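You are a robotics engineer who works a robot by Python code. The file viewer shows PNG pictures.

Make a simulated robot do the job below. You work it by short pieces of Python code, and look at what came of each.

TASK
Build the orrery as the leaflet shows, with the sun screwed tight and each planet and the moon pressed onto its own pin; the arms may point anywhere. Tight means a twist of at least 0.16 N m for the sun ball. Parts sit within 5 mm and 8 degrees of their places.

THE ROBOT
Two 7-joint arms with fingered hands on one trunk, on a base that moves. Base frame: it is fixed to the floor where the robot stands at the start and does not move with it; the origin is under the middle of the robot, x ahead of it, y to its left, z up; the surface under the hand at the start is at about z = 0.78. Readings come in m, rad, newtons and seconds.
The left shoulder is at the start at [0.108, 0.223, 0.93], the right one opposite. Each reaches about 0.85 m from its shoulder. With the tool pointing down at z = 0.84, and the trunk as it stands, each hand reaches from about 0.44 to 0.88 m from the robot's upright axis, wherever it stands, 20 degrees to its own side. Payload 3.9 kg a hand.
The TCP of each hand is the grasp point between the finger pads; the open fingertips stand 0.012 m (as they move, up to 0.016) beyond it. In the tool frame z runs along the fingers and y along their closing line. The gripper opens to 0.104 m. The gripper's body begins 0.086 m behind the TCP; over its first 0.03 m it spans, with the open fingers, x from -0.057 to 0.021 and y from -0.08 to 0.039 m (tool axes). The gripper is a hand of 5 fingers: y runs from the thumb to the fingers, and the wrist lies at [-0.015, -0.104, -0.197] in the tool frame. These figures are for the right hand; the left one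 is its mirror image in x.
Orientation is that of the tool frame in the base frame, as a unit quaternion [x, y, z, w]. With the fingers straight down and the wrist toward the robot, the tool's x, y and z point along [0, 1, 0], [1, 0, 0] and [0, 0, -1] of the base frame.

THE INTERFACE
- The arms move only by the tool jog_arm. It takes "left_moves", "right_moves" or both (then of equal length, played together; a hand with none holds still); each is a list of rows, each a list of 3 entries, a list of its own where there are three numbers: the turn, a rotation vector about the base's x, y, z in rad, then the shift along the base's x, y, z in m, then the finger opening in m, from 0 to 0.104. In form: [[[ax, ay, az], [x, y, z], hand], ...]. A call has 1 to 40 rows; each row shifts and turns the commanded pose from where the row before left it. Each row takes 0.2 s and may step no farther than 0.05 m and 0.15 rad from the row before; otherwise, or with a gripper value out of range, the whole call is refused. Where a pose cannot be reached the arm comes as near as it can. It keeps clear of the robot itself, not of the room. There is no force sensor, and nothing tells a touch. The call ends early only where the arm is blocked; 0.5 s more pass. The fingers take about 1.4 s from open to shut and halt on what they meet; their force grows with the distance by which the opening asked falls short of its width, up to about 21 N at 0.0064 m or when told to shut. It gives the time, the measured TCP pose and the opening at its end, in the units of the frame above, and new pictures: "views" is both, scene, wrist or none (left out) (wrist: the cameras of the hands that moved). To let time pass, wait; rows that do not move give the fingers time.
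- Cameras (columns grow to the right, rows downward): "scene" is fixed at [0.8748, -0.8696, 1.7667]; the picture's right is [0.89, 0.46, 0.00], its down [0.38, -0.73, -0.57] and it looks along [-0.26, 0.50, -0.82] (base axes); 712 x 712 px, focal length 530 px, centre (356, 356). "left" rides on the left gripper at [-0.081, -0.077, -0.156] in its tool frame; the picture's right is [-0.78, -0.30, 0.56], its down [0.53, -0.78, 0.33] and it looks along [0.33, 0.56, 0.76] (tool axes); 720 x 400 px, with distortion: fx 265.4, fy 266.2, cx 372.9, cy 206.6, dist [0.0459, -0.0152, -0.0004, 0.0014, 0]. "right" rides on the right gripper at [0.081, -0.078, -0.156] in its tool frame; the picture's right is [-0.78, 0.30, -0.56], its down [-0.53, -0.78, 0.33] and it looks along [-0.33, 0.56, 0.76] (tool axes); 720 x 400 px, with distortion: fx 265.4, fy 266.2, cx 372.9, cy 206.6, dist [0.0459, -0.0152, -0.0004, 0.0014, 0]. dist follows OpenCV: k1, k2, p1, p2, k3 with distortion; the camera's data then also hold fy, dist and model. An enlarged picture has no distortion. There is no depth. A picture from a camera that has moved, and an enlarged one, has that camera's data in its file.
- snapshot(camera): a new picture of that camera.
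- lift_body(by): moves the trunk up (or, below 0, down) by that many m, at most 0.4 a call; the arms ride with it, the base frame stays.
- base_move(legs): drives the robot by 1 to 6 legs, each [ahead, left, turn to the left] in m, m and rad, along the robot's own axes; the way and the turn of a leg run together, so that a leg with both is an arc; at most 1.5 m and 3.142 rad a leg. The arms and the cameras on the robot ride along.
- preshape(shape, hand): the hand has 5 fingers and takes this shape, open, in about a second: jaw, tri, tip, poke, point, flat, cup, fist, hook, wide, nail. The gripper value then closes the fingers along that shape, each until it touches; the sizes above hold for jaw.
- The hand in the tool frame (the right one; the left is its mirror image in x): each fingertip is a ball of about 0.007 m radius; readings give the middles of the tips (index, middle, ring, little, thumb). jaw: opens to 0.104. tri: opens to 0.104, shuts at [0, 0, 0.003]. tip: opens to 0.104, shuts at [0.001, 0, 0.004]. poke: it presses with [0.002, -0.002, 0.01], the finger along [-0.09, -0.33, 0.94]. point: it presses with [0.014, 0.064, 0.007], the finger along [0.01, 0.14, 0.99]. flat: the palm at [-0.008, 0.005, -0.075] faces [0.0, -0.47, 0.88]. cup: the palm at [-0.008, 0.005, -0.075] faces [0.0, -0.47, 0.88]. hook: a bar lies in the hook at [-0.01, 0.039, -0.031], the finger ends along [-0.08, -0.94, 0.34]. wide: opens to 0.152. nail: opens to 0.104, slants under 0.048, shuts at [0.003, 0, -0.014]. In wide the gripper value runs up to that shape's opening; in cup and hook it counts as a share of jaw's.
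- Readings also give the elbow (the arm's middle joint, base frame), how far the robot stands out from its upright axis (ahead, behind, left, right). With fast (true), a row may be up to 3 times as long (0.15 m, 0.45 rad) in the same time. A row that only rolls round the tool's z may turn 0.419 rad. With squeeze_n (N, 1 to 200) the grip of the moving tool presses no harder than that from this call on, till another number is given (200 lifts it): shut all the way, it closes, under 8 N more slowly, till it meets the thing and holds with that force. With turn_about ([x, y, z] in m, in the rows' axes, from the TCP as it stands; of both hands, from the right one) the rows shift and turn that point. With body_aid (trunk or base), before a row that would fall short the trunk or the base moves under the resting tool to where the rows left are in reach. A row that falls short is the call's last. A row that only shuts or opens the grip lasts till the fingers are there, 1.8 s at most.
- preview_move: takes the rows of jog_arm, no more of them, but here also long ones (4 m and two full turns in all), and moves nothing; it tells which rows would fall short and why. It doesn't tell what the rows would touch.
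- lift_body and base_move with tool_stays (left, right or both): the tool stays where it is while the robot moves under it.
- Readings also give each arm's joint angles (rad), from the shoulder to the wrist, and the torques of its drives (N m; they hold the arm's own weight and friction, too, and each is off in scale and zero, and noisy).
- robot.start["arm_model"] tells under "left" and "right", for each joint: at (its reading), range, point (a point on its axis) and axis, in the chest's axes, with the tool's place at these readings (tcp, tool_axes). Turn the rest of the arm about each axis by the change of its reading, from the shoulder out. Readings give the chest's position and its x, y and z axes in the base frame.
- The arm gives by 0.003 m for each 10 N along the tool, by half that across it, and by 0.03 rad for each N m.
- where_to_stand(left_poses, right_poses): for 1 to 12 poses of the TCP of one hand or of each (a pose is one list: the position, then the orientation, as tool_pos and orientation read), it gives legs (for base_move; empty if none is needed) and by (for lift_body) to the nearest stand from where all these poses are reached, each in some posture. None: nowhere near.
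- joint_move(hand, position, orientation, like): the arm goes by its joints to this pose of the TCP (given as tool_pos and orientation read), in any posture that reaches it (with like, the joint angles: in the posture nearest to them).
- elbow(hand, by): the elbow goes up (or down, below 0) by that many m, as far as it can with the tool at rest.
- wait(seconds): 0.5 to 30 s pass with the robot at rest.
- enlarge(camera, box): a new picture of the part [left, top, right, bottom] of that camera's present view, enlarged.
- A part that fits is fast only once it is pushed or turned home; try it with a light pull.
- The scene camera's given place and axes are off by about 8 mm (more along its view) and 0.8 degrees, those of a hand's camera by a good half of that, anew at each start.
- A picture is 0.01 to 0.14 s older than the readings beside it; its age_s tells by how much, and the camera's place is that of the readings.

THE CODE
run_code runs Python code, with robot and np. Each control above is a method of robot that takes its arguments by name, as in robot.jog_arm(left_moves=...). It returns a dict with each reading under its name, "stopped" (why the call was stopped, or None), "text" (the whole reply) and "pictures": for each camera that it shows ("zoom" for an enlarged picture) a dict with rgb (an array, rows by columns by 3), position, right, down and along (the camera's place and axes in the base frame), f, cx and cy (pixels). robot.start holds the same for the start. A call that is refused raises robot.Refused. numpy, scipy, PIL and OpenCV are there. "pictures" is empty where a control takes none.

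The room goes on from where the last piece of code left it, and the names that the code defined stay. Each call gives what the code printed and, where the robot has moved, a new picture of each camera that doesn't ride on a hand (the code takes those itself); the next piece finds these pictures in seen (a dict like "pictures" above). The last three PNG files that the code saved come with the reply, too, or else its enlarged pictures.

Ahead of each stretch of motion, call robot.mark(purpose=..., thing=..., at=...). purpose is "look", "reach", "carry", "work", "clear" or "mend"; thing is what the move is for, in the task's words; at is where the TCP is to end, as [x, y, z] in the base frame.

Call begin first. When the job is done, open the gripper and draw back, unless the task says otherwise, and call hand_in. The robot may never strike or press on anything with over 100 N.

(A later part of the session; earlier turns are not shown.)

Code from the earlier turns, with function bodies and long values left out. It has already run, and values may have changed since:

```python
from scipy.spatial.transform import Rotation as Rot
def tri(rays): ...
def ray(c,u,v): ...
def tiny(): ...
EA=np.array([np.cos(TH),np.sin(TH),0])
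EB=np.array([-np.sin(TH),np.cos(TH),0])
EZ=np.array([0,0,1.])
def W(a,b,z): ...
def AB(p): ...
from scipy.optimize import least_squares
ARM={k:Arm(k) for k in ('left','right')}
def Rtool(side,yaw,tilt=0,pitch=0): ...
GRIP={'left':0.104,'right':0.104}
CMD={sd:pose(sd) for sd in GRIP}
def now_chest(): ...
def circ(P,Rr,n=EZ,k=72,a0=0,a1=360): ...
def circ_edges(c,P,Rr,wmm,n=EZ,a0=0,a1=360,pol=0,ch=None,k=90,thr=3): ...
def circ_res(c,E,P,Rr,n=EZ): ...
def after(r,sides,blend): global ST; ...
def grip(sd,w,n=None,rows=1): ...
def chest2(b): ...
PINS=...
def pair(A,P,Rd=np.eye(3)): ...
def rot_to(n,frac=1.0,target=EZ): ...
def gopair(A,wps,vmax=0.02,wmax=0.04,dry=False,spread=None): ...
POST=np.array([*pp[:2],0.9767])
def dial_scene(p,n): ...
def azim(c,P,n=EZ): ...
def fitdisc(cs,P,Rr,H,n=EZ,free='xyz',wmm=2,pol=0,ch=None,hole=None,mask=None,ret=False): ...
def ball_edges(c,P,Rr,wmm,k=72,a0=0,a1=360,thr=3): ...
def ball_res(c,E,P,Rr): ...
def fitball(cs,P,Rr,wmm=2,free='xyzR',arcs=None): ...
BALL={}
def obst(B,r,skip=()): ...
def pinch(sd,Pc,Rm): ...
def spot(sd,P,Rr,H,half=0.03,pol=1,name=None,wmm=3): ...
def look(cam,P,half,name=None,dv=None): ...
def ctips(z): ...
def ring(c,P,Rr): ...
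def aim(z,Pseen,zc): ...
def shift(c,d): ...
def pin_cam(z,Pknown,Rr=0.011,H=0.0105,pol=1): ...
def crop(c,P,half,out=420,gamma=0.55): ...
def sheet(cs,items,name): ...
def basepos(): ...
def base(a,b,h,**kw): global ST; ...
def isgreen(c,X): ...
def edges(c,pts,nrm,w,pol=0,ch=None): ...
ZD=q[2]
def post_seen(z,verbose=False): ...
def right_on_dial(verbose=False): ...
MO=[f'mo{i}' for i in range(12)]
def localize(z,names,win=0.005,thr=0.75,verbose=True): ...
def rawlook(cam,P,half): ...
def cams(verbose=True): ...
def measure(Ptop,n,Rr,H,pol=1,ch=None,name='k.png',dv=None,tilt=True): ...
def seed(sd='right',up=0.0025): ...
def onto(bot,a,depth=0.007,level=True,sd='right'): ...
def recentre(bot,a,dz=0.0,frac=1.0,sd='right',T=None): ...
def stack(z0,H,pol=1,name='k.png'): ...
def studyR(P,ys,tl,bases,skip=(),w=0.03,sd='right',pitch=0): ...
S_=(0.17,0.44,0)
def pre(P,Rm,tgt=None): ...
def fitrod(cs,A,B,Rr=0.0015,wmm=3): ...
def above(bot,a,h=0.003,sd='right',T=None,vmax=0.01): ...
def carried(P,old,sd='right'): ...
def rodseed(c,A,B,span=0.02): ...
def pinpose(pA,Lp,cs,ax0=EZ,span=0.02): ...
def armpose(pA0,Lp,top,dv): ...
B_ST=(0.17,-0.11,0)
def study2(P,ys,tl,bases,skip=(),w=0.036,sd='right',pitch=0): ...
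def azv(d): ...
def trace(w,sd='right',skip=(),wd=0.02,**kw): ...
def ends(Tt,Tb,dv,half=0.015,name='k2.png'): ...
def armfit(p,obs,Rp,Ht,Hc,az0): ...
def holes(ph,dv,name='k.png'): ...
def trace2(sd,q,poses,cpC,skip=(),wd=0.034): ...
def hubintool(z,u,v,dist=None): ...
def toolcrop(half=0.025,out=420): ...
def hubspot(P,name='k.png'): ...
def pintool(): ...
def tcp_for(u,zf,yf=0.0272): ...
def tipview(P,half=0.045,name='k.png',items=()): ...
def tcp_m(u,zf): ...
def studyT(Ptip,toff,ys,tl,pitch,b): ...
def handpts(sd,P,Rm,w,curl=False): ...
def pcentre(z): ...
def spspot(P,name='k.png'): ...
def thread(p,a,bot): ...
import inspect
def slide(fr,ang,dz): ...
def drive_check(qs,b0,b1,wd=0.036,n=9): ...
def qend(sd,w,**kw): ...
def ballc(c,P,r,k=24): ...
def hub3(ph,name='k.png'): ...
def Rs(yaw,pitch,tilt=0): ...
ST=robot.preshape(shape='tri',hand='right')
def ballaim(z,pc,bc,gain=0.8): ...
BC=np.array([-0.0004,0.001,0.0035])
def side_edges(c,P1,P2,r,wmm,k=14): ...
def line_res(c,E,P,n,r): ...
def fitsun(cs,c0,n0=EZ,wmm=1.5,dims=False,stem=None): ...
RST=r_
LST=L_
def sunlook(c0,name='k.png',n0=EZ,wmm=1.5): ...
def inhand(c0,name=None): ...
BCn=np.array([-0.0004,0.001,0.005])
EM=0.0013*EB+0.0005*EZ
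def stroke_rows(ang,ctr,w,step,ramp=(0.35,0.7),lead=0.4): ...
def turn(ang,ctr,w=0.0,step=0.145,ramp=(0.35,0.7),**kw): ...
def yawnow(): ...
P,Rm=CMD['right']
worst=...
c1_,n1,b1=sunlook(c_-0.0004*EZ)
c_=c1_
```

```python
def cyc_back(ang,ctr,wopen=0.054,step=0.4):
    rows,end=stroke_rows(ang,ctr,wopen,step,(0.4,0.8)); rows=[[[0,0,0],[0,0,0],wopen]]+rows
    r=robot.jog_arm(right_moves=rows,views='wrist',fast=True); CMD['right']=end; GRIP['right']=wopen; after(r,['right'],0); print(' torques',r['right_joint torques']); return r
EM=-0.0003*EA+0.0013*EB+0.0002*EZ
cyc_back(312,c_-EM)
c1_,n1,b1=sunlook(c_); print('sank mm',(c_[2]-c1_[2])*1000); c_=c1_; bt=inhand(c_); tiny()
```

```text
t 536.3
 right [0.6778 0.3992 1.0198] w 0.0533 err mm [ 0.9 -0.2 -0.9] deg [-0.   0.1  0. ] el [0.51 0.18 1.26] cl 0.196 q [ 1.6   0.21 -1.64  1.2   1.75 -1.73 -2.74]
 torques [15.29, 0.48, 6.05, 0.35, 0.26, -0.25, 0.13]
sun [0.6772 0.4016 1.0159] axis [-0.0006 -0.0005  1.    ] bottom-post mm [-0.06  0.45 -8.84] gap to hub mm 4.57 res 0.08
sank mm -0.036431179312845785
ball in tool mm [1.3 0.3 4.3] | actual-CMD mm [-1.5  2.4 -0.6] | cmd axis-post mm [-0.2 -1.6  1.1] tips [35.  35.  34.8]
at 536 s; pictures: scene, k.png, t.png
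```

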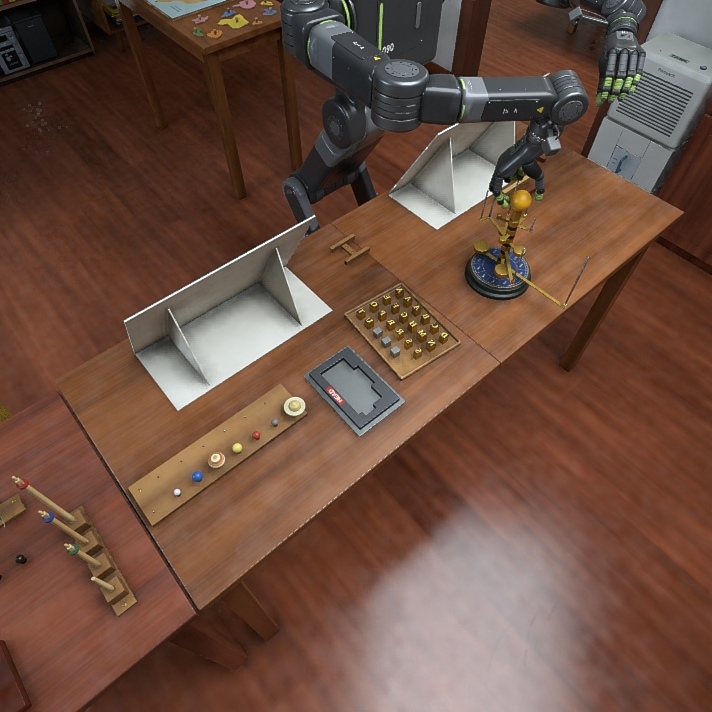

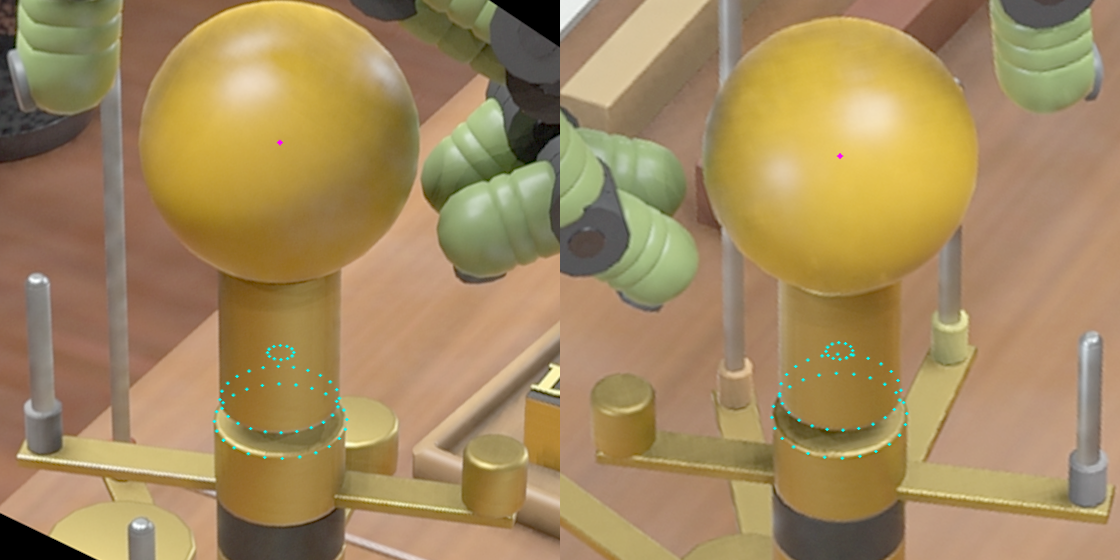

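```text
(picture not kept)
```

```python
def cyc_fwd(ang,ctr,n=4.5,step=0.3):
    rows,end=stroke_rows(ang,ctr,0.0,step,(0.35,0.7)); rows=[[[0,0,0],[0,0,0],0.0]]+rows
    r=robot.jog_arm(right_moves=rows,views='wrist',fast=True,squeeze_n=n); CMD['right']=end; GRIP['right']=0.0; after(r,['right'],0); print(' torques',r['right_joint torques']); return r
EM=-0.0007*EA+0.0016*EB+0.0*EZ
cyc_fwd(-312,c_-0.00087*EZ-EM)
c1_,n1,b1=sunlook(c_-0.0008*EZ); print('sank mm',(c_[2]-c1_[2])*1000); c_=c1_; bt=inhand(c_); tiny()
```

```text
t 541.8
 right [0.6793 0.3975 1.0197] w 0.0362 err mm [ 1.  -1.4 -0.3] deg [-0.3  0.  -0.3] el [0.51 0.17 1.3 ] cl 0.204 q [ 1.7   0.22 -1.82  1.28  1.69 -1.64  2.76]
 torques [15.79, -1.53, 7.14, 0.49, 0.77, -0.33, -0.06]
sun [0.6772 0.4017 1.0151] axis [-0.0011  0.0002  1.    ] bottom-post mm [-0.12  0.45 -9.7 ] gap to hub mm 3.71 res 0.07
sank mm 0.8589767510245316
ball in tool mm [-0.2  0.2  5.1] | actual-CMD mm [-1.1  0.9 -0.2] | cmd axis-post mm [ 0.7 -2.2  1.4] tips [26.5 26.5 26.6]
at 542 s; pictures: scene, k.png, t.png
```

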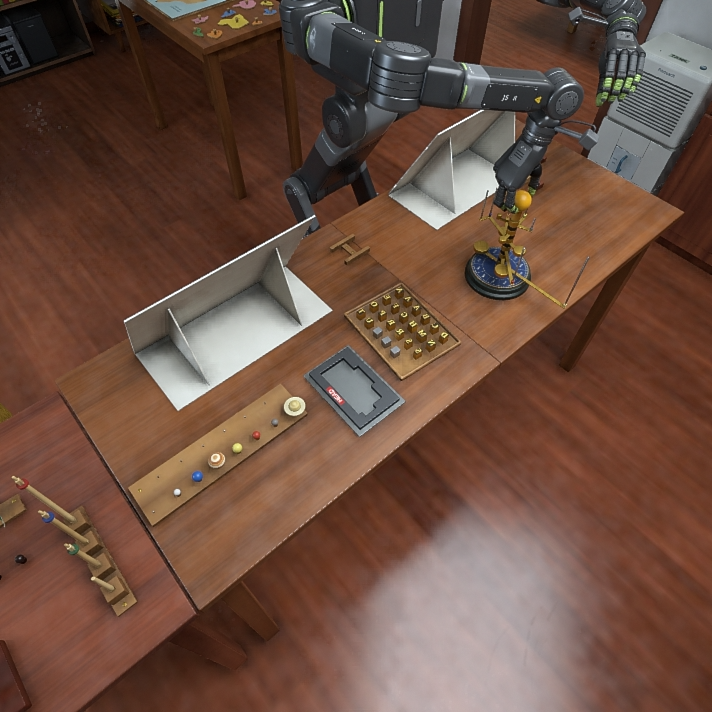

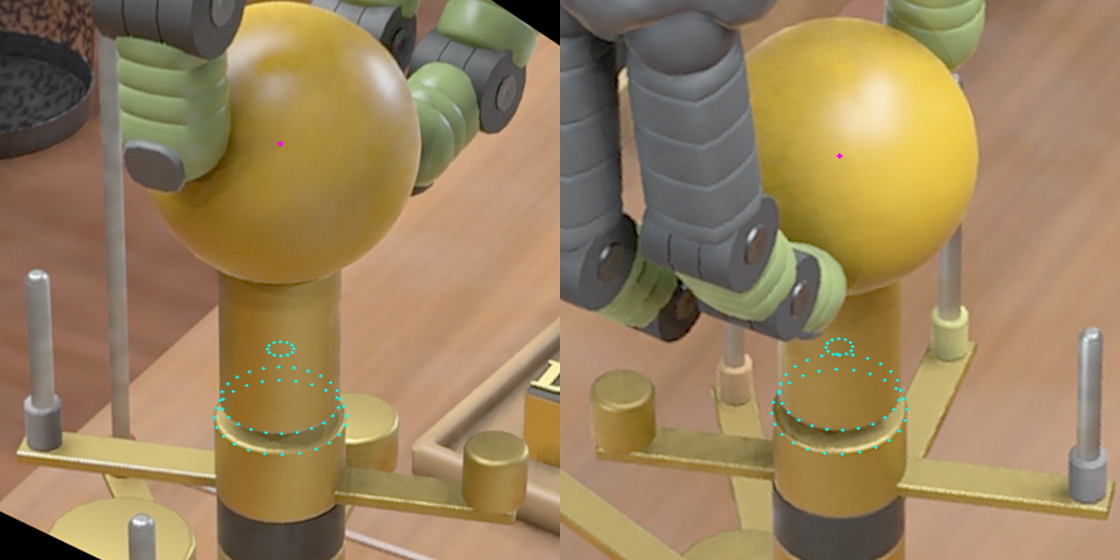

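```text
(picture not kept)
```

```python
import cv2
SATP=W(0.6773+0.17,0.4012,0.83)
def satcrop(): return crop(look('scene',SATP,0.05),SATP,0.04,300)
def shift(a,b):
    A_=cv2.cvtColor(a['rgb'],cv2.COLOR_RGB2GRAY).astype(np.float32); B_=cv2.cvtColor(b['rgb'],cv2.COLOR_RGB2GRAY).astype(np.float32)
    r=cv2.matchTemplate(B_,A_[60:240,60:240],cv2.TM_CCOEFF_NORMED); _,mx,_,loc=cv2.minMaxLoc(r); return (np.array(loc)-60)*0.08/300*1000,mx
sat0=satcrop()
for i in range(3):
    cyc_back(312,c_-EM,0.052)
    cyc_fwd(-312,c_-0.00087*EZ-EM)
    sh,mx=shift(sat0,satcrop()); print('Saturn arm shift mm',sh,round(mx,2))
    c1_,n1,b1=sunlook(c_-0.0008*EZ); sank=(c_[2]-c1_[2])*1000; print('sank mm',sank); c_=c1_; bt=inhand(c_)
    if sank<0.72 or np.abs(sh).max()>1.5 or mx<0.8: break
tiny()
```

```text
t 546.6
 right [0.6779 0.3984 1.0206] w 0.0517 err mm [ 0.6 -0.7  0.6] deg [ 0.1  0.1 -0.1] el [0.51 0.17 1.26] cl 0.195 q [ 1.59  0.21 -1.65  1.2   1.74 -1.72 -2.74]
 torques [15.95, -0.19, 6.34, 0.48, 0.43, -0.37, 0.04]
t 552.3
 right [0.6785 0.3997 1.0199] w 0.0376 err mm [0.2 0.7 0.7] deg [-0.2 -0.1 -0.4] el [0.5  0.17 1.29] cl 0.201 q [ 1.68  0.22 -1.8   1.28  1.66 -1.64  2.77]
 torques [15.08, -0.75, 5.98, 0.31, 0.47, -0.33, 0.0]
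Saturn arm shift mm [0. 0.] 1.0
sun [0.6772 0.4016 1.0142] axis [-0.001  -0.0001  1.    ] bottom-post mm [ -0.1    0.45 -10.53] gap to hub mm 2.88 res 0.07
sank mm 0.8303689397799463
ball in tool mm [0.7 0.4 5. ] | actual-CMD mm [-1.9  1.2 -0.1] | cmd axis-post mm [ 0.6 -2.2  1.3] tips [25.4 25.9 26.5]
t 557.2
 right [0.6783 0.4001 1.02  ] w 0.0520 err mm [1.  1.1 0.8] deg [-0.   0.1  0. ] el [0.51 0.17 1.26] cl 0.196 q [ 1.57  0.21 -1.62  1.19  1.72 -1.74 -2.74]
 torques [16.09, -0.14, 5.65, 0.73, 0.29, -0.38, 0.0]
t 562.9
 right [0.6781 0.3981 1.0199] w 0.0346 err mm [-0.2 -0.8  1.6] deg [-0.3 -0.3 -0.6] el [0.5  0.17 1.29] cl 0.201 q [ 1.68  0.22 -1.8   1.29  1.66 -1.65  2.77]
 torques [14.48, -1.61, 6.44, 0.69, 0.93, -0.24, -0.04]
Saturn arm shift mm [0. 0.] 1.0
sun [0.6772 0.4016 1.0134] axis [-0.0013 -0.0011  1.    ] bottom-post mm [ -0.09   0.51 -11.38] gap to hub mm 2.03 res 0.07
sank mm 0.8472677888127222
ball in tool mm [0.3 0.1 6.4] | actual-CMD mm [-1.6  0.3  1. ] | cmd axis-post mm [ 0.7 -2.2  1.4] tips [25.6 25.9 26.3]
t 567.7
 right [0.6758 0.4011 1.0175] w 0.0522 err mm [-1.6  2.  -0.9] deg [ 0.1  0.3 -0.4] el [0.51 0.18 1.26] cl 0.194 q [ 1.55  0.22 -1.61  1.2   1.7  -1.74 -2.73]
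 torques [18.59, 0.75, 7.3, 1.18, 0.37, -0.36, 0.05]
t 573.4
 right [0.6788 0.3981 1.0202] w 0.0368 err mm [ 0.5 -0.9  2.7] deg [-0.2 -0.1 -0.2] el [0.5  0.17 1.29] cl 0.203 q [ 1.7   0.22 -1.81  1.28  1.68 -1.64  2.76]
 torques [15.3, -0.96, 6.64, -0.38, 0.42, 0.08, 0.11]
Saturn arm shift mm [0. 0.] 1.0
sun [0.6772 0.4016 1.0128] axis [-0.0023 -0.0006  1.    ] bottom-post mm [ -0.01   0.48 -11.92] gap to hub mm 1.48 res 0.09
sank mm 0.548978844379544
ball in tool mm [2.  0.6 6.3] | actual-CMD mm [-3.1  1.1  1.5] | cmd axis-post mm [ 0.6 -2.2  1.1] tips [26.  27.1 26.2]
at 573 s; pictures: scene, k.png, t.png
```

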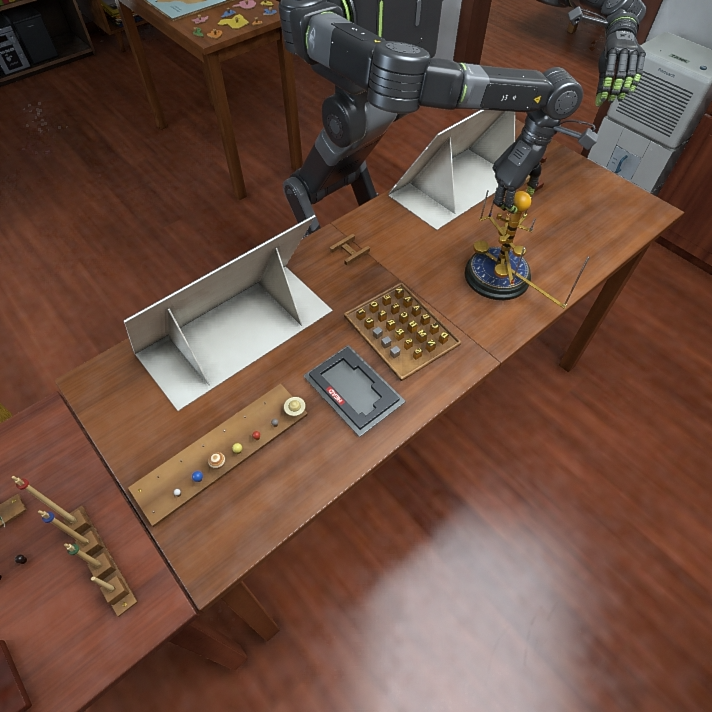

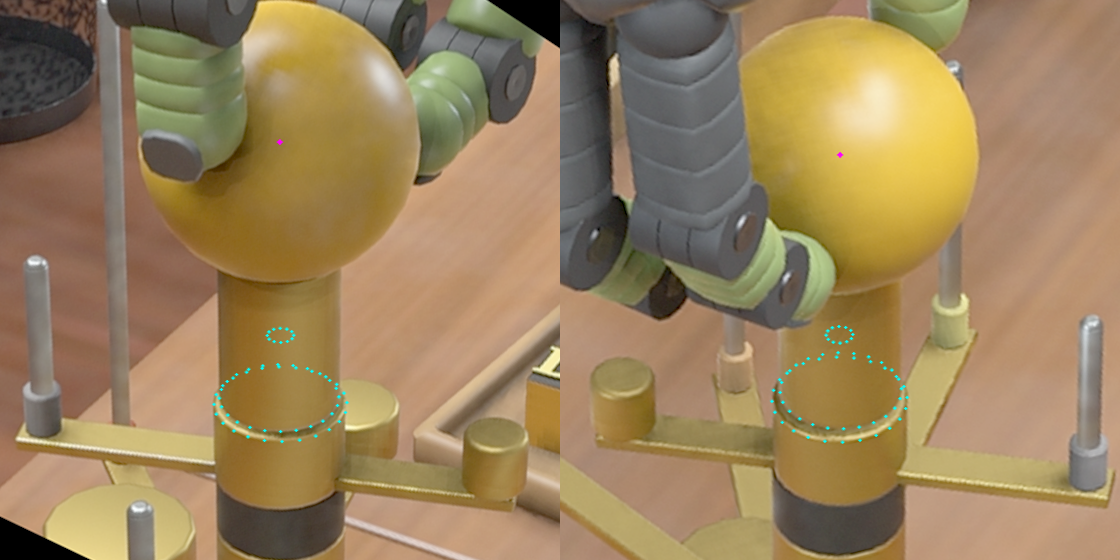

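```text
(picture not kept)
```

```python
for i in range(6):
    r=robot.snapshot(camera='right'); print(r.get('clock'),r.get('right_joint torques'))
print([k for k in r if k not in('pictures','text')]); tiny()
```

```text
None None
None None
None None
None None
None None
None None
['stopped', 'taken']
at 573 s; pictures: t.png
```

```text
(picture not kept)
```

```python
DIALP=np.array([POST[0],POST[1],ZD])+0.05*azv(-100)
def dialcrop(): return crop(look('scene',DIALP,0.05),DIALP,0.04,300)
dial0=dialcrop(); sat0=satcrop()
EM2=-0.0010*EA+0.0010*EB+0.0015*EZ
cyc_back(100,c_-EM2,0.052,step=0.35); bt=inhand(c_)
r=grip('right',0.0,11); print(r['right_joint torques'],np.array(ST['right_fingertips'])[[0,1,4]].tolist())
turn(-25,c_-EM2,step=0.1)
print('Saturn',shift(sat0,satcrop()),'dial',shift(dial0,dialcrop()),np.array(ST['right_fingertips'])[[0,1,4]].tolist())
c1_,n1,b1=sunlook(c_); print('sank mm',(c_[2]-c1_[2])*1000); bt=inhand(c1_,'k0.png'); tiny()
```

```text
t 576.2
 right [0.679  0.4016 1.0191] w 0.0524 err mm [-0.2  0.4  2.8] deg [ 0.   0.  -0.1] el [0.5  0.14 1.29] cl 0.218 q [ 1.68  0.32 -1.78  1.41  1.46 -1.32  1.09]
 torques [15.49, 0.88, 6.93, 0.45, -0.22, 0.18, 0.02]
ball in tool mm [-1.2  1.1  5.5] | actual-CMD mm [-0.9  1.9  2. ] | cmd axis-post mm [ 1.6 -0.9 -0.1] tips [33.3 33.5 34.8]
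t 577.9
 right [0.6794 0.4019 1.0186] w 0.0325 err mm [0.2 0.6 2.3] deg [ 0.   0.  -0.1] el [0.5  0.14 1.29] cl 0.217 q [ 1.68  0.32 -1.78  1.41  1.46 -1.32  1.09]
[16.2, 0.57, 6.74, 0.89, 0.23, -0.02, 0.02] [[0.0089, 0.024, 0.0035], [-0.0091, 0.0251, 0.0037], [0.0002, -0.0247, 0.0037]]
t 579.8
 right [0.6813 0.4029 1.0203] w 0.0321 err mm [1.9 2.2 4. ] deg [ 0.4 -0.4  0.3] el [0.5  0.15 1.3 ] cl 0.228 q [ 1.71  0.3  -1.82  1.41  1.48 -1.39  1.53]
 torques [16.41, 2.1, 5.42, 0.41, 0.42, -1.28, 0.06]
Saturn (array([0., 0.]), 0.9952089786529541) dial (array([0., 0.]), 0.9968032240867615) [[0.0104, 0.0216, 0.0054], [-0.0075, 0.026, 0.0045], [-0.0018, -0.0241, 0.0026]]
sun [0.6774 0.4013 1.0129] axis [ 0.0016 -0.0067  1.    ] bottom-post mm [ -0.02   0.47 -11.9 ] gap to hub mm 1.51 res 0.11
sank mm -0.026337093452566407
ball in tool mm [-3.7  1.5  6.6] | actual-CMD mm [0.7 3.7 3.1] | cmd axis-post mm [ 1.4 -0.9 -0.1] tips [24.6 24.9 26. ]
at 580 s; pictures: scene, k.png, k0.png, t.png
```

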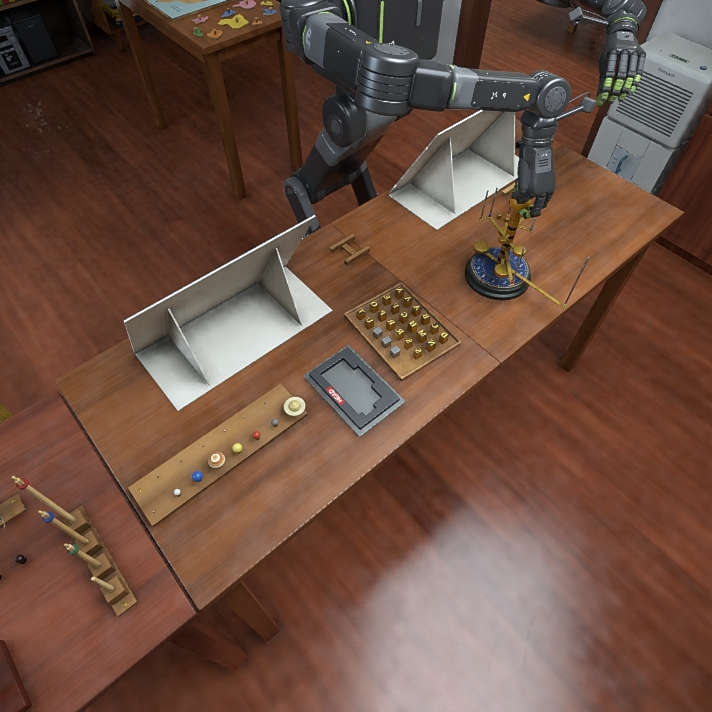

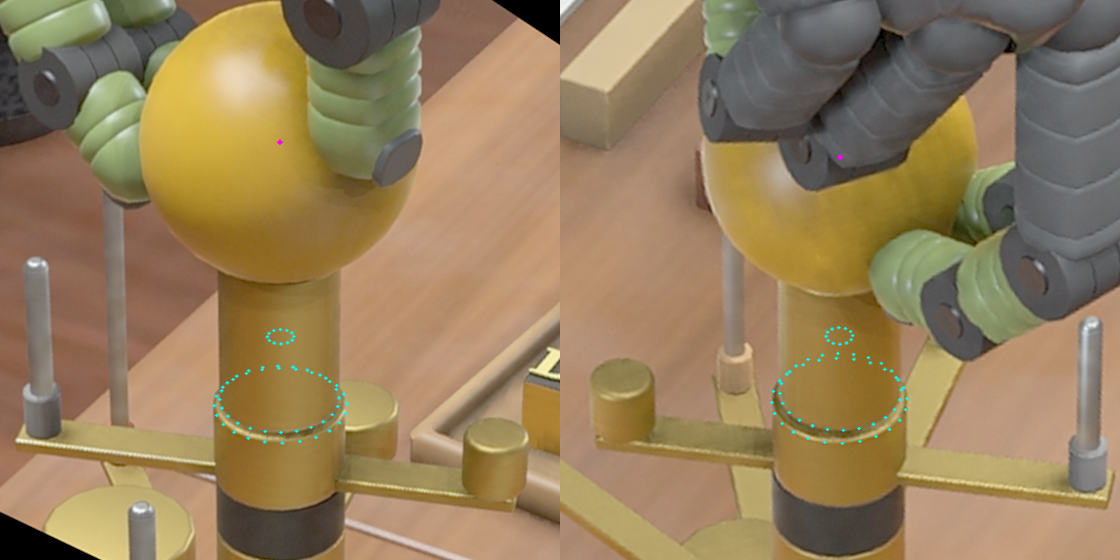

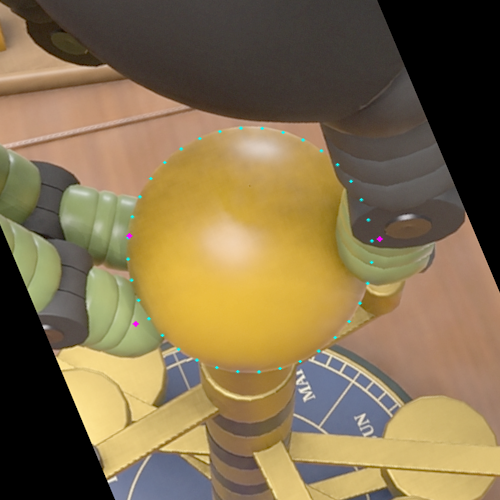

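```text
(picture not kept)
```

```python
def wristM(q,dt):
    t,Rm,pts,axs=ARM['right'].fk(np.array(q)); cp,C=now_chest(); Ax=(axs@C.T)[4:7]; M=np.linalg.solve(Ax,np.array(dt)[4:7]); wr=C@pts[5]+cp; u=wr-c_; u/=np.linalg.norm(u)
    return AB(M),float(M@u),np.linalg.inv(Ax).T@u
q=ST['right_joint angles']
print(wristM(q,np.array([16.41,2.1,5.42,0.41,0.42,-1.28,0.06])-np.array([15.85,0.72,6.83,0.67,0.0,0.08,0.02])))
print(wristM([1.7,0.22,-1.81,1.28,1.68,-1.64,2.76],np.array([15.3,-0.96,6.64,-0.38,0.42,0.08,0.11])-np.array([15.1,-1.3,6.5,0.5,0.72,-0.3,-0.033])))
print(ST['text'])
```

```text
(array([-1.0033,  0.9322, -0.3896]), -0.28378390266439846, array([-0.0464,  0.1656, -0.9768]))
(array([ 0.1735, -0.4664, -0.0425]), -0.0859215445159858, array([-0.1677,  0.0168, -0.9973]))
clock: 579.8
left_tool_pos: [0.8585, 0.3508, 1.1448]
left_orientation: [0.94, 0.109, 0.036, 0.322]
left_width: 0.0453
left_shape: jaw
left_fingertips: [[-0.0052, 0.0301, 0.0033], [0.0116, 0.0286, 0.0045], [0.0277, 0.0299, 0.0003], [0.0423, 0.0322, -0.0121], [0.0, -0.0301, 0.0028]]
left_joint angles: [0.904, 1.171, -0.799, 1.873, 2.058, -0.599, -0.695]
left_joint torques: [10.37, 6.59, 7.36, 1.6, 0.62, 0.87, 0.03]
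left_elbow: [0.6358, 0.7822, 1.1854]
right_tool_pos: [0.7826, 0.1184, 1.0203]
right_orientation: [0.908, 0.371, -0.086, -0.176]
right_width: 0.0321
right_shape: tri
right_fingertips: [[0.0104, 0.0216, 0.0054], [-0.0075, 0.026, 0.0045], [-0.0251, -0.005, -0.066], [-0.0372, -0.0058, -0.0698], [-0.0018, -0.0241, 0.0026]]
right_joint angles: [1.709, 0.298, -1.824, 1.41, 1.477, -1.391, 1.534]
right_joint torques: [16.41, 2.1, 5.42, 0.41, 0.42, -1.28, 0.06]
right_elbow: [0.5182, -0.052, 1.2976]
right joints allow a turn about the tool's z of: [1.222, -2.443]
trunk travel left (down, up): [-0.372, 0.02]
robot x, y, heading: [0.3241, 0.3506, -0.38]
stands out: [0.581, 0.316, 0.597, 0.371]
chest position: [0.3011, 0.3623, 1.2582]
chest axes: [[0.9284, -0.3715, -0.0049], [0.3715, 0.9284, -0.002], [0.0053, 0.0001, 1.0]]
at 580 s; pictures: none, as the robot has not moved
```

```python
EM3=-0.0016*EA+0.0002*EB+0.0015*EZ
turn(-20,c_-EM3,step=0.08,squeeze_n=14)
print(wristM(ST['right_joint angles'],np.array(ST['right_joint torques'])-np.array([15.5,0.3,6.7,0.6,0.15,0.0,0.0])))
print('Saturn',shift(sat0,satcrop()),'dial',shift(dial0,dialcrop()),np.array(ST['right_fingertips'])[[0,1,4]].tolist())
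c1_,n1,b1=sunlook(c_); print('sank mm',(c_[2]-c1_[2])*1000); bt=inhand(c1_,'k0.png'); tiny()
```

```text
t 581.7
 right [0.6842 0.3999 1.0188] w 0.0326 err mm [ 4.3 -1.2  2.5] deg [-0.2 -0.4 -0.2] el [0.5  0.15 1.29] cl 0.228 q [ 1.7   0.27 -1.82  1.37  1.5  -1.49  1.87]
 torques [14.71, -2.04, 6.84, 2.54, 1.96, -0.8, -0.04]
(array([ 0.1256,  1.9542, -0.3422]), -0.2707641141926014, array([-0.1016,  0.1573, -0.974 ]))
Saturn (array([-7.2, 14.4]), 0.7971267700195312) dial (array([-2.9333,  4.    ]), 0.6439416408538818) [[0.0076, 0.02, 0.0041], [-0.0089, 0.0268, 0.004], [0.0047, -0.0204, 0.0019]]
sun [0.6784 0.4016 1.0144] axis [ 0.0253 -0.0364  0.999 ] bottom-post mm [ -0.16   2.11 -10.34] gap to hub mm 3.07 res 0.14
sank mm -1.5390211534194176
ball in tool mm [-2.6 -1.7  6.2] | actual-CMD mm [ 3.2 -0.3  3. ] | cmd axis-post mm [ 0.9 -0.5 -1.7] tips [24.1 29.3 20.5]
at 582 s; pictures: scene, k.png, k0.png, t.png
```

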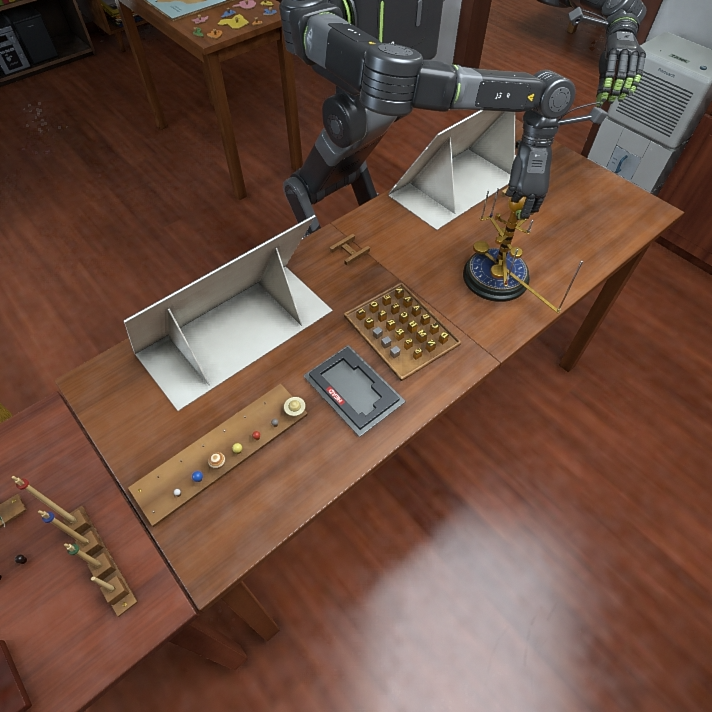

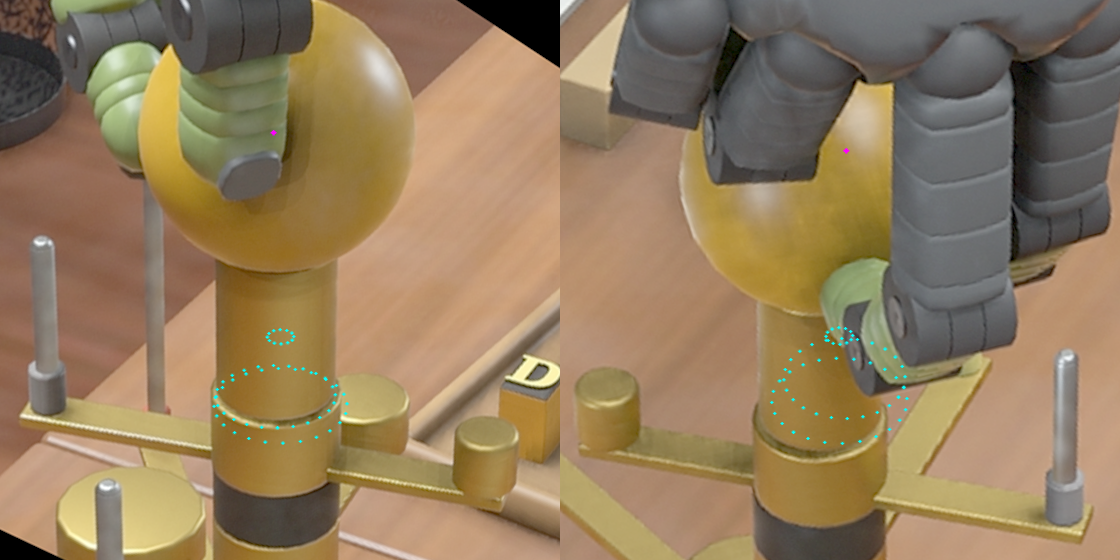

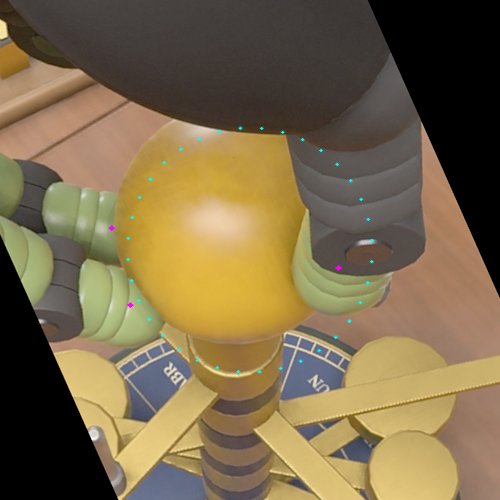

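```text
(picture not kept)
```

```python
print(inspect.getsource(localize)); print(type(MO),len(MO))
B0=np.array([POST[0],POST[1],0.80])
zs=look('scene',B0+0.02*EZ,0.13); zl=look('left',B0+0.02*EZ,0.13)
sheet([crop(zs,B0,0.11,700),crop(zl,B0,0.11,700)],[circ(np.array([*POST[:2],0.78]),0.082,k=60),circ(np.array([*POST[:2],ZD]),0.011,k=20)],'k.png'); tiny()
```

```text
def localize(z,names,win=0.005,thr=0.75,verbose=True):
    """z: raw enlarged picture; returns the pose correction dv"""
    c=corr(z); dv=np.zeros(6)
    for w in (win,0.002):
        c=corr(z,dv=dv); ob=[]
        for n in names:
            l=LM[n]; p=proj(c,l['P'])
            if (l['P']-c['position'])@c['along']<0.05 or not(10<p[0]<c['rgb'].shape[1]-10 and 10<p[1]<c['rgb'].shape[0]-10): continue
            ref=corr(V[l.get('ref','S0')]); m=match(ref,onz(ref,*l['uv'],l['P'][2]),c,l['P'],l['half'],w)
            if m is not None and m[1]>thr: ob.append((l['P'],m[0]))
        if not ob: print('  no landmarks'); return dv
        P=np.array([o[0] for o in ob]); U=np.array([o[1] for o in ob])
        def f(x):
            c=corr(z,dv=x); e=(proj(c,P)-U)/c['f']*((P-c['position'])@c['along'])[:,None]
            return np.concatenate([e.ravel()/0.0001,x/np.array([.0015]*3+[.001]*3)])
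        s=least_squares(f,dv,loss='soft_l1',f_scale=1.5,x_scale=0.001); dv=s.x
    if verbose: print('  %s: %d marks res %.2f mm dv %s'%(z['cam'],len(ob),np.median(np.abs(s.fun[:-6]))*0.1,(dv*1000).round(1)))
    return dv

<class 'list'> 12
at 582 s; pictures: k.png, t.png
```

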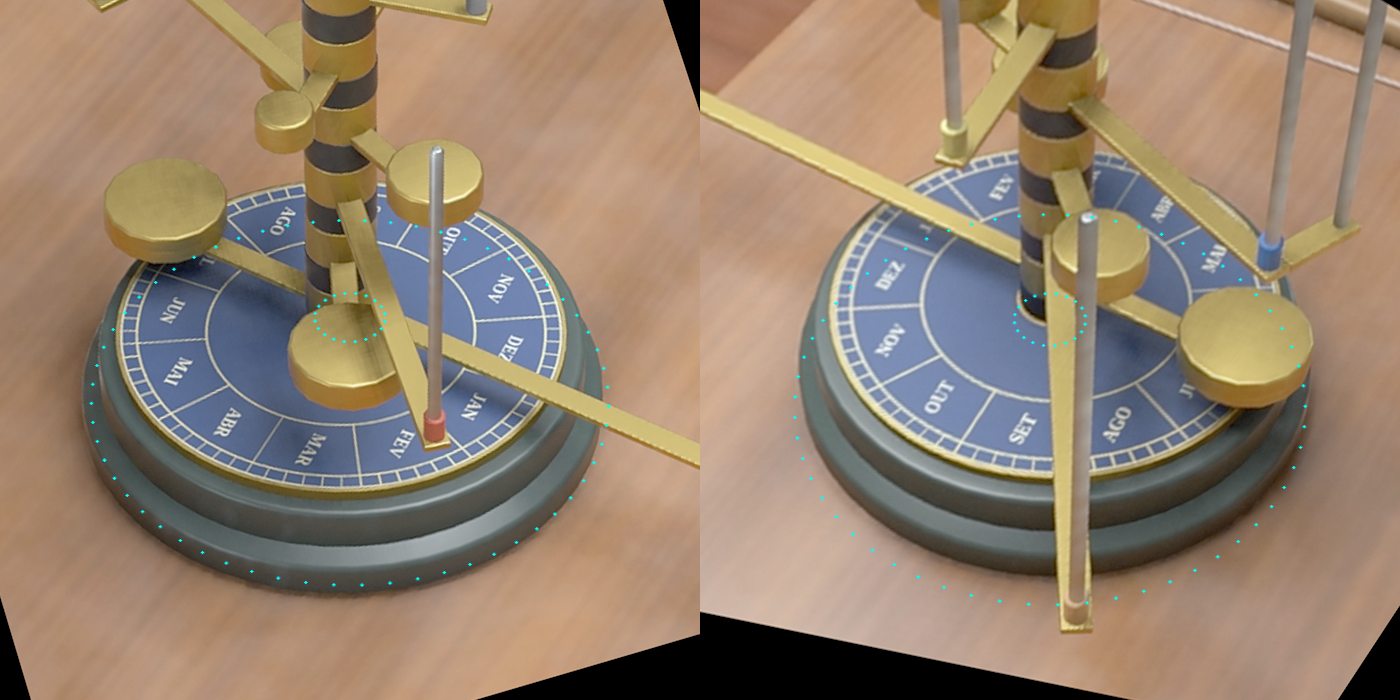

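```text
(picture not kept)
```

```python
zl=look('left',c_-0.022*EZ,0.06); zs2=look('scene',c_-0.022*EZ,0.06)
cc=[crop(zl,c_-0.025*EZ,0.045,560),crop(zs2,c_-0.025*EZ,0.045,560)]
g,e=tri([ray(cc[0],276,135),ray(cc[1],820-560,172)]); print(AB(g),e)
c2_,n2,_,_,_,e=fitsun([zl,zs2],g,EZ,2.5); print(AB(c2_),AB(n2),e)
zl3=look('left',B0+0.02*EZ,0.1); zs3=look('scene',B0+0.02*EZ,0.1)
g=np.array([c2_[0],c2_[1],ZD])
def fitring(cs,P,Rr,w0=4,free='xyzR'):
    x=np.array([*P,Rr,0,0]); idx=['xyzRuv'.index(k) for k in free]
    def un(y): a=np.array([y[4],y[5],1]); return y[:3],y[3],a/np.linalg.norm(a)
    for w in (w0,w0*0.6,w0*0.4,1,0.7):
        p,r,a=un(x); Es=[circ_edges(c,p,r,w,a,0,360,1,None,120,6) for c in cs]
        def f(v):
            y=x.copy(); y[idx]=v; p,r,a=un(y); return np.concatenate([circ_res(c,E,p,r,a)*1000 for c,E in zip(cs,Es)])
        s=least_squares(f,x[idx],loss='cauchy',f_scale=max(0.1,w*0.15),x_scale=[0.001 if i<4 else 0.02 for i in idx]); x[idx]=s.x
    return (*un(x),np.median(np.abs(s.fun)))
sheet([crop(zs3,B0,0.11,700),crop(zl3,B0,0.11,700)],[circ(np.array([*c2_[:2],0.78]),0.082,k=60),circ(g,0.011,k=20),circ(g,0.0715,k=60)],'k.png')
sheet(cc,[c2_,circ(c2_-LST*n2,RST,n2,k=24)],'k0.png'); tiny()
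```

```text
[0.6778 0.3979 1.0123] [np.float64(0.001849265987578879), np.float64(0.0018492659875792414)]
[0.6797 0.3916 1.0129] [ 0.0256 -0.0553  0.9981] 0.16307007447484076
at 582 s; pictures: k.png, k0.png, t.png
```

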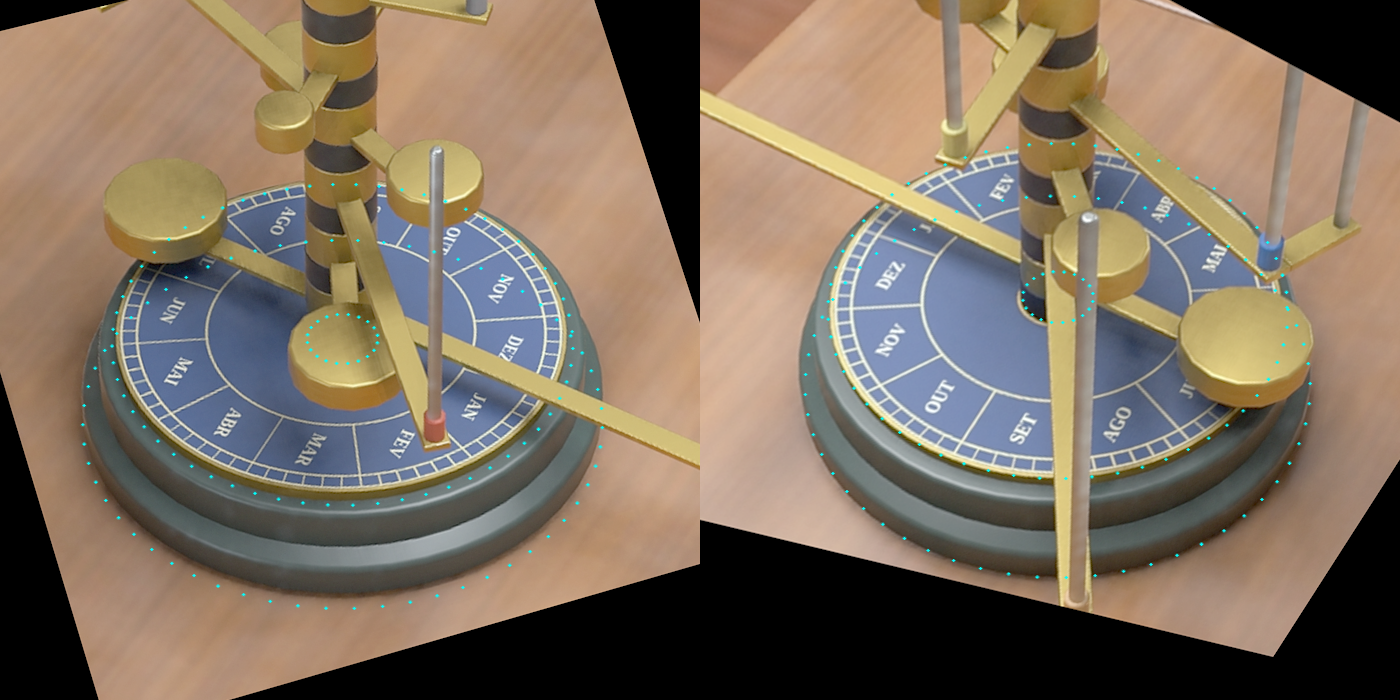

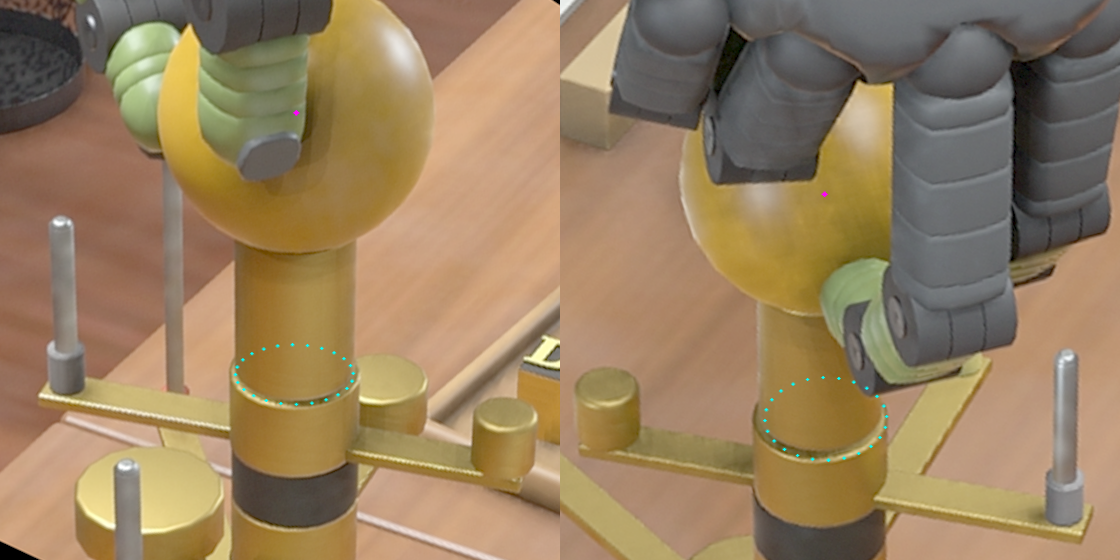

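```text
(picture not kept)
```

```python
P,Rm=CMD['right']; robot.mark(purpose='clear',thing='sun',at=(P+0.05*EZ).tolist())
d=0.001*EA-0.006*EB
r=robot.jog_arm(right_moves=[[[0,0,0],(0.4*d).tolist(),0.036],[[0,0,0],(0.4*d).tolist(),0.046],[[0,0,0],(0.2*d).tolist(),0.058],[[0,0,0],[0,0,0],0.060]],views='wrist'); CMD['right']=(P+d,Rm); GRIP['right']=0.06; after(r,['right'],0); print(r['right_joint torques'])
zl=look('left',c_-0.022*EZ,0.06); zs2=look('scene',c_-0.022*EZ,0.06); zr=look('right',c2_,0.05)
sheet([crop(zl,c_-0.025*EZ,0.05,560),crop(zs2,c_-0.025*EZ,0.05,560),crop(zr,c2_,0.05,560)],[c2_],'k0.png'); tiny()
```

```text
t 583.4
 right [0.6813 0.3946 1.0199] w 0.0620 err mm [ 0.3 -0.5  3.6] deg [-0.   0.2 -0.4] el [0.49 0.15 1.29] cl 0.226 q [ 1.7   0.28 -1.82  1.38  1.5  -1.49  1.86]
[15.68, 0.79, 6.11, -0.04, -0.22, -0.13, 0.11]
at 583 s; pictures: scene, k0.png, t.png
```

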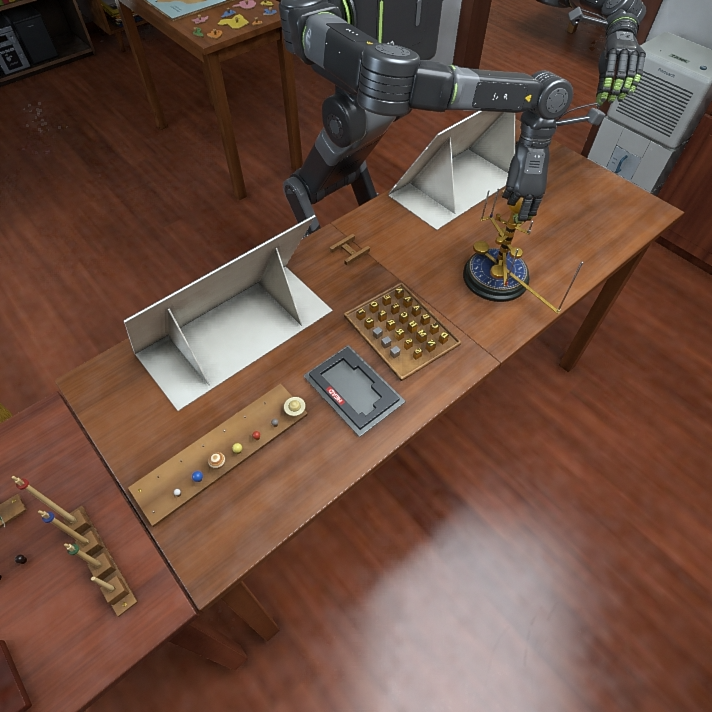

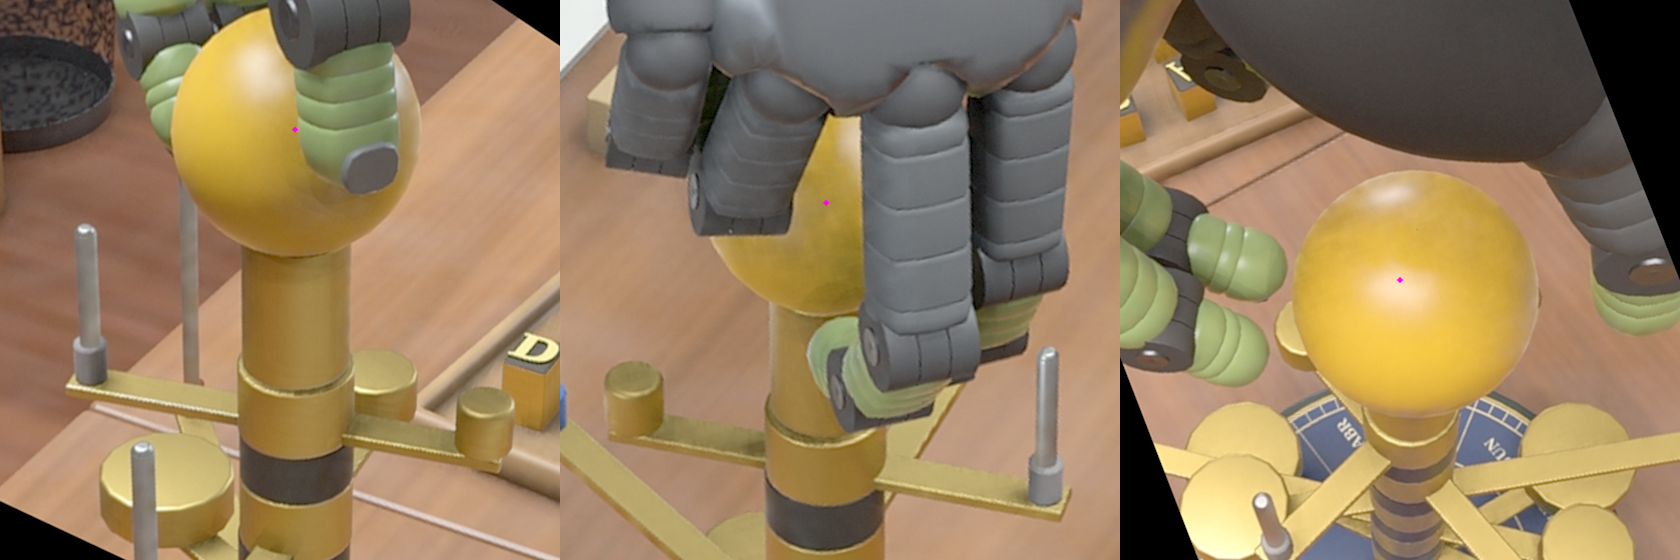

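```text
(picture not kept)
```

```python
BALL['sunF']=(W(0.679,0.394,1.0128),0.022)
for k in ('post',): PINS[k]=(W(0.679,0.394,0.78),0.99,0.011)
MC=BALL['moon'][0]
study2(MC,(0,15,30,45,60),2,[B_ST],skip=('moon',),w=0.022,pitch=-1.5)
Rg=Rtool('right',25,2,-1.5); BB=np.array([-0.0003,0.001,0.0035]); Pg=MC-Rg@BB
Pup=Pg+0.02*EA+0.04*EB; Pup[2]=1.02
Pp,Rp=pre(Pup,Rg,B_ST); P,Rm=CMD['right']
w=[(P+0.035*EZ,Rm,0.06),(P+0.062*EZ-0.03*EB,Rs(-35,20,-2),0.055),(Pp,Rp,0.03)]
trace(w,wd=0.058); q=qend('right',w); drive_check({'right':q},S_,B_ST,n=4)
trace2('right',q,[(Pup+(Pg+0.03*EZ-Pup)*s,Rg) for s in np.linspace(0,1,5)]+[(Pg,Rg)],chest2(B_ST),skip=('moon',),wd=0.024);
```

```text
(0.17, -0.11, 0) | y0 h25Beart cl91 sw15 [[-91, 26]] | y15 h20Beart cl94 sw15 [[-97, 27]] | y30 h15Beart cl100 sw-39 [[-101, 20], [162, 162]] | y45 h10Beart cl119 sw-15 [[-103, 16]] | y60 h6Beart cl144 sw-5 [[-101, 15]]
[0.681 0.395 1.046] True [ 1.74  0.29 -1.79  1.38  1.53 -1.52  1.83] [0.5  0.15 1.31] 0.235@26 0.009 BsunF
[0.681 0.377 1.075] True [ 1.79  0.35 -1.78  1.43  1.52 -1.54  1.72] [0.49 0.13 1.32] 0.242@6 0.036 BsunF
[0.681 0.347 1.078] True [ 1.81  0.45 -1.79  1.54  1.47 -1.48  1.6 ] [0.48 0.1  1.33] 0.234@7 0.054 BsunF
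[0.68  0.319 1.078] True [ 1.82  0.56 -1.8   1.63  1.41 -1.41  1.48] [0.46 0.07 1.32] 0.224@7 0.071 BsunF
[0.679 0.289 1.076] True [ 1.82  0.68 -1.81  1.72  1.36 -1.32  1.34] [0.44 0.04 1.32] 0.216@7 0.087 Mpin
[0.677 0.257 1.073] True [ 1.81  0.8  -1.81  1.78  1.32 -1.23  1.18] [0.42 0.01 1.31] 0.211@7 0.098 Mpin
[0.675 0.224 1.066] True [ 1.8   0.92 -1.82  1.82  1.3  -1.12  0.99] [ 0.39 -0.02  1.3 ] 0.202@11 0.115 Mpin
[0.673 0.189 1.057] True [ 1.77  1.04 -1.82  1.83  1.32 -1.    0.76] [ 0.36 -0.05  1.29] 0.186@12 0.135 Mpin
[0.67  0.152 1.044] True [ 1.73  1.15 -1.83  1.81  1.39 -0.87  0.48] [ 0.33 -0.06  1.28] 0.167@13 0.161 Mpin
[0.668 0.12  1.029] True [ 1.69  1.22 -1.83  1.76  1.51 -0.77  0.2 ] [ 0.31 -0.07  1.27] 0.150@14 0.178 leaf
[0.666 0.102 1.02 ] True [ 1.66  1.26 -1.83  1.72  1.6  -0.73  0.02] [ 0.3  -0.08  1.27] 0.141@14 0.165 leaf
right [0.67 0.09 1.02] hand 0.165 leaf arm 0.142 leaf
right [ 0.67 -0.09  1.02] hand 0.152 leaf arm 0.142 leaf
right [ 0.67 -0.27  1.02] hand 0.152 leaf arm 0.142 leaf
right [ 0.67 -0.46  1.02] hand 0.153 leaf arm 0.151 leaf
[ 0.666 -0.456  1.02 ] True [ 1.66  1.25 -1.83  1.72  1.6  -0.72  0.02] sw 5 [ 0.3  -0.64  1.27] 0.149@27 0.152 leaf
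[ 0.661 -0.466  0.974] True [ 1.57  1.25 -1.87  1.69  1.59 -0.61 -0.02] sw 6 [ 0.3  -0.64  1.25] 0.114@27 0.116 leaf
[ 0.656 -0.476  0.928] True [ 1.48  1.24 -1.9   1.63  1.61 -0.49 -0.08] sw 7 [ 0.3  -0.63  1.24] 0.086@27 0.088 leaf
[ 0.651 -0.486  0.882] True [ 1.38  1.2  -1.92  1.56  1.67 -0.38 -0.18] sw 8 [ 0.31 -0.63  1.23] 0.075@27 0.061 Bearth
[ 0.646 -0.496  0.836] True [ 1.25  1.16 -1.9   1.45  1.82 -0.29 -0.36] sw 8 [ 0.32 -0.62  1.21] 0.083@27 0.026 Bearth
[ 0.646 -0.496  0.806] True [ 1.16  1.11 -1.85  1.38  1.92 -0.25 -0.48] sw 8 [ 0.33 -0.62  1.19] 0.096@27 0.017 Bearth
at 583 s; pictures: none, as the robot has not moved
```

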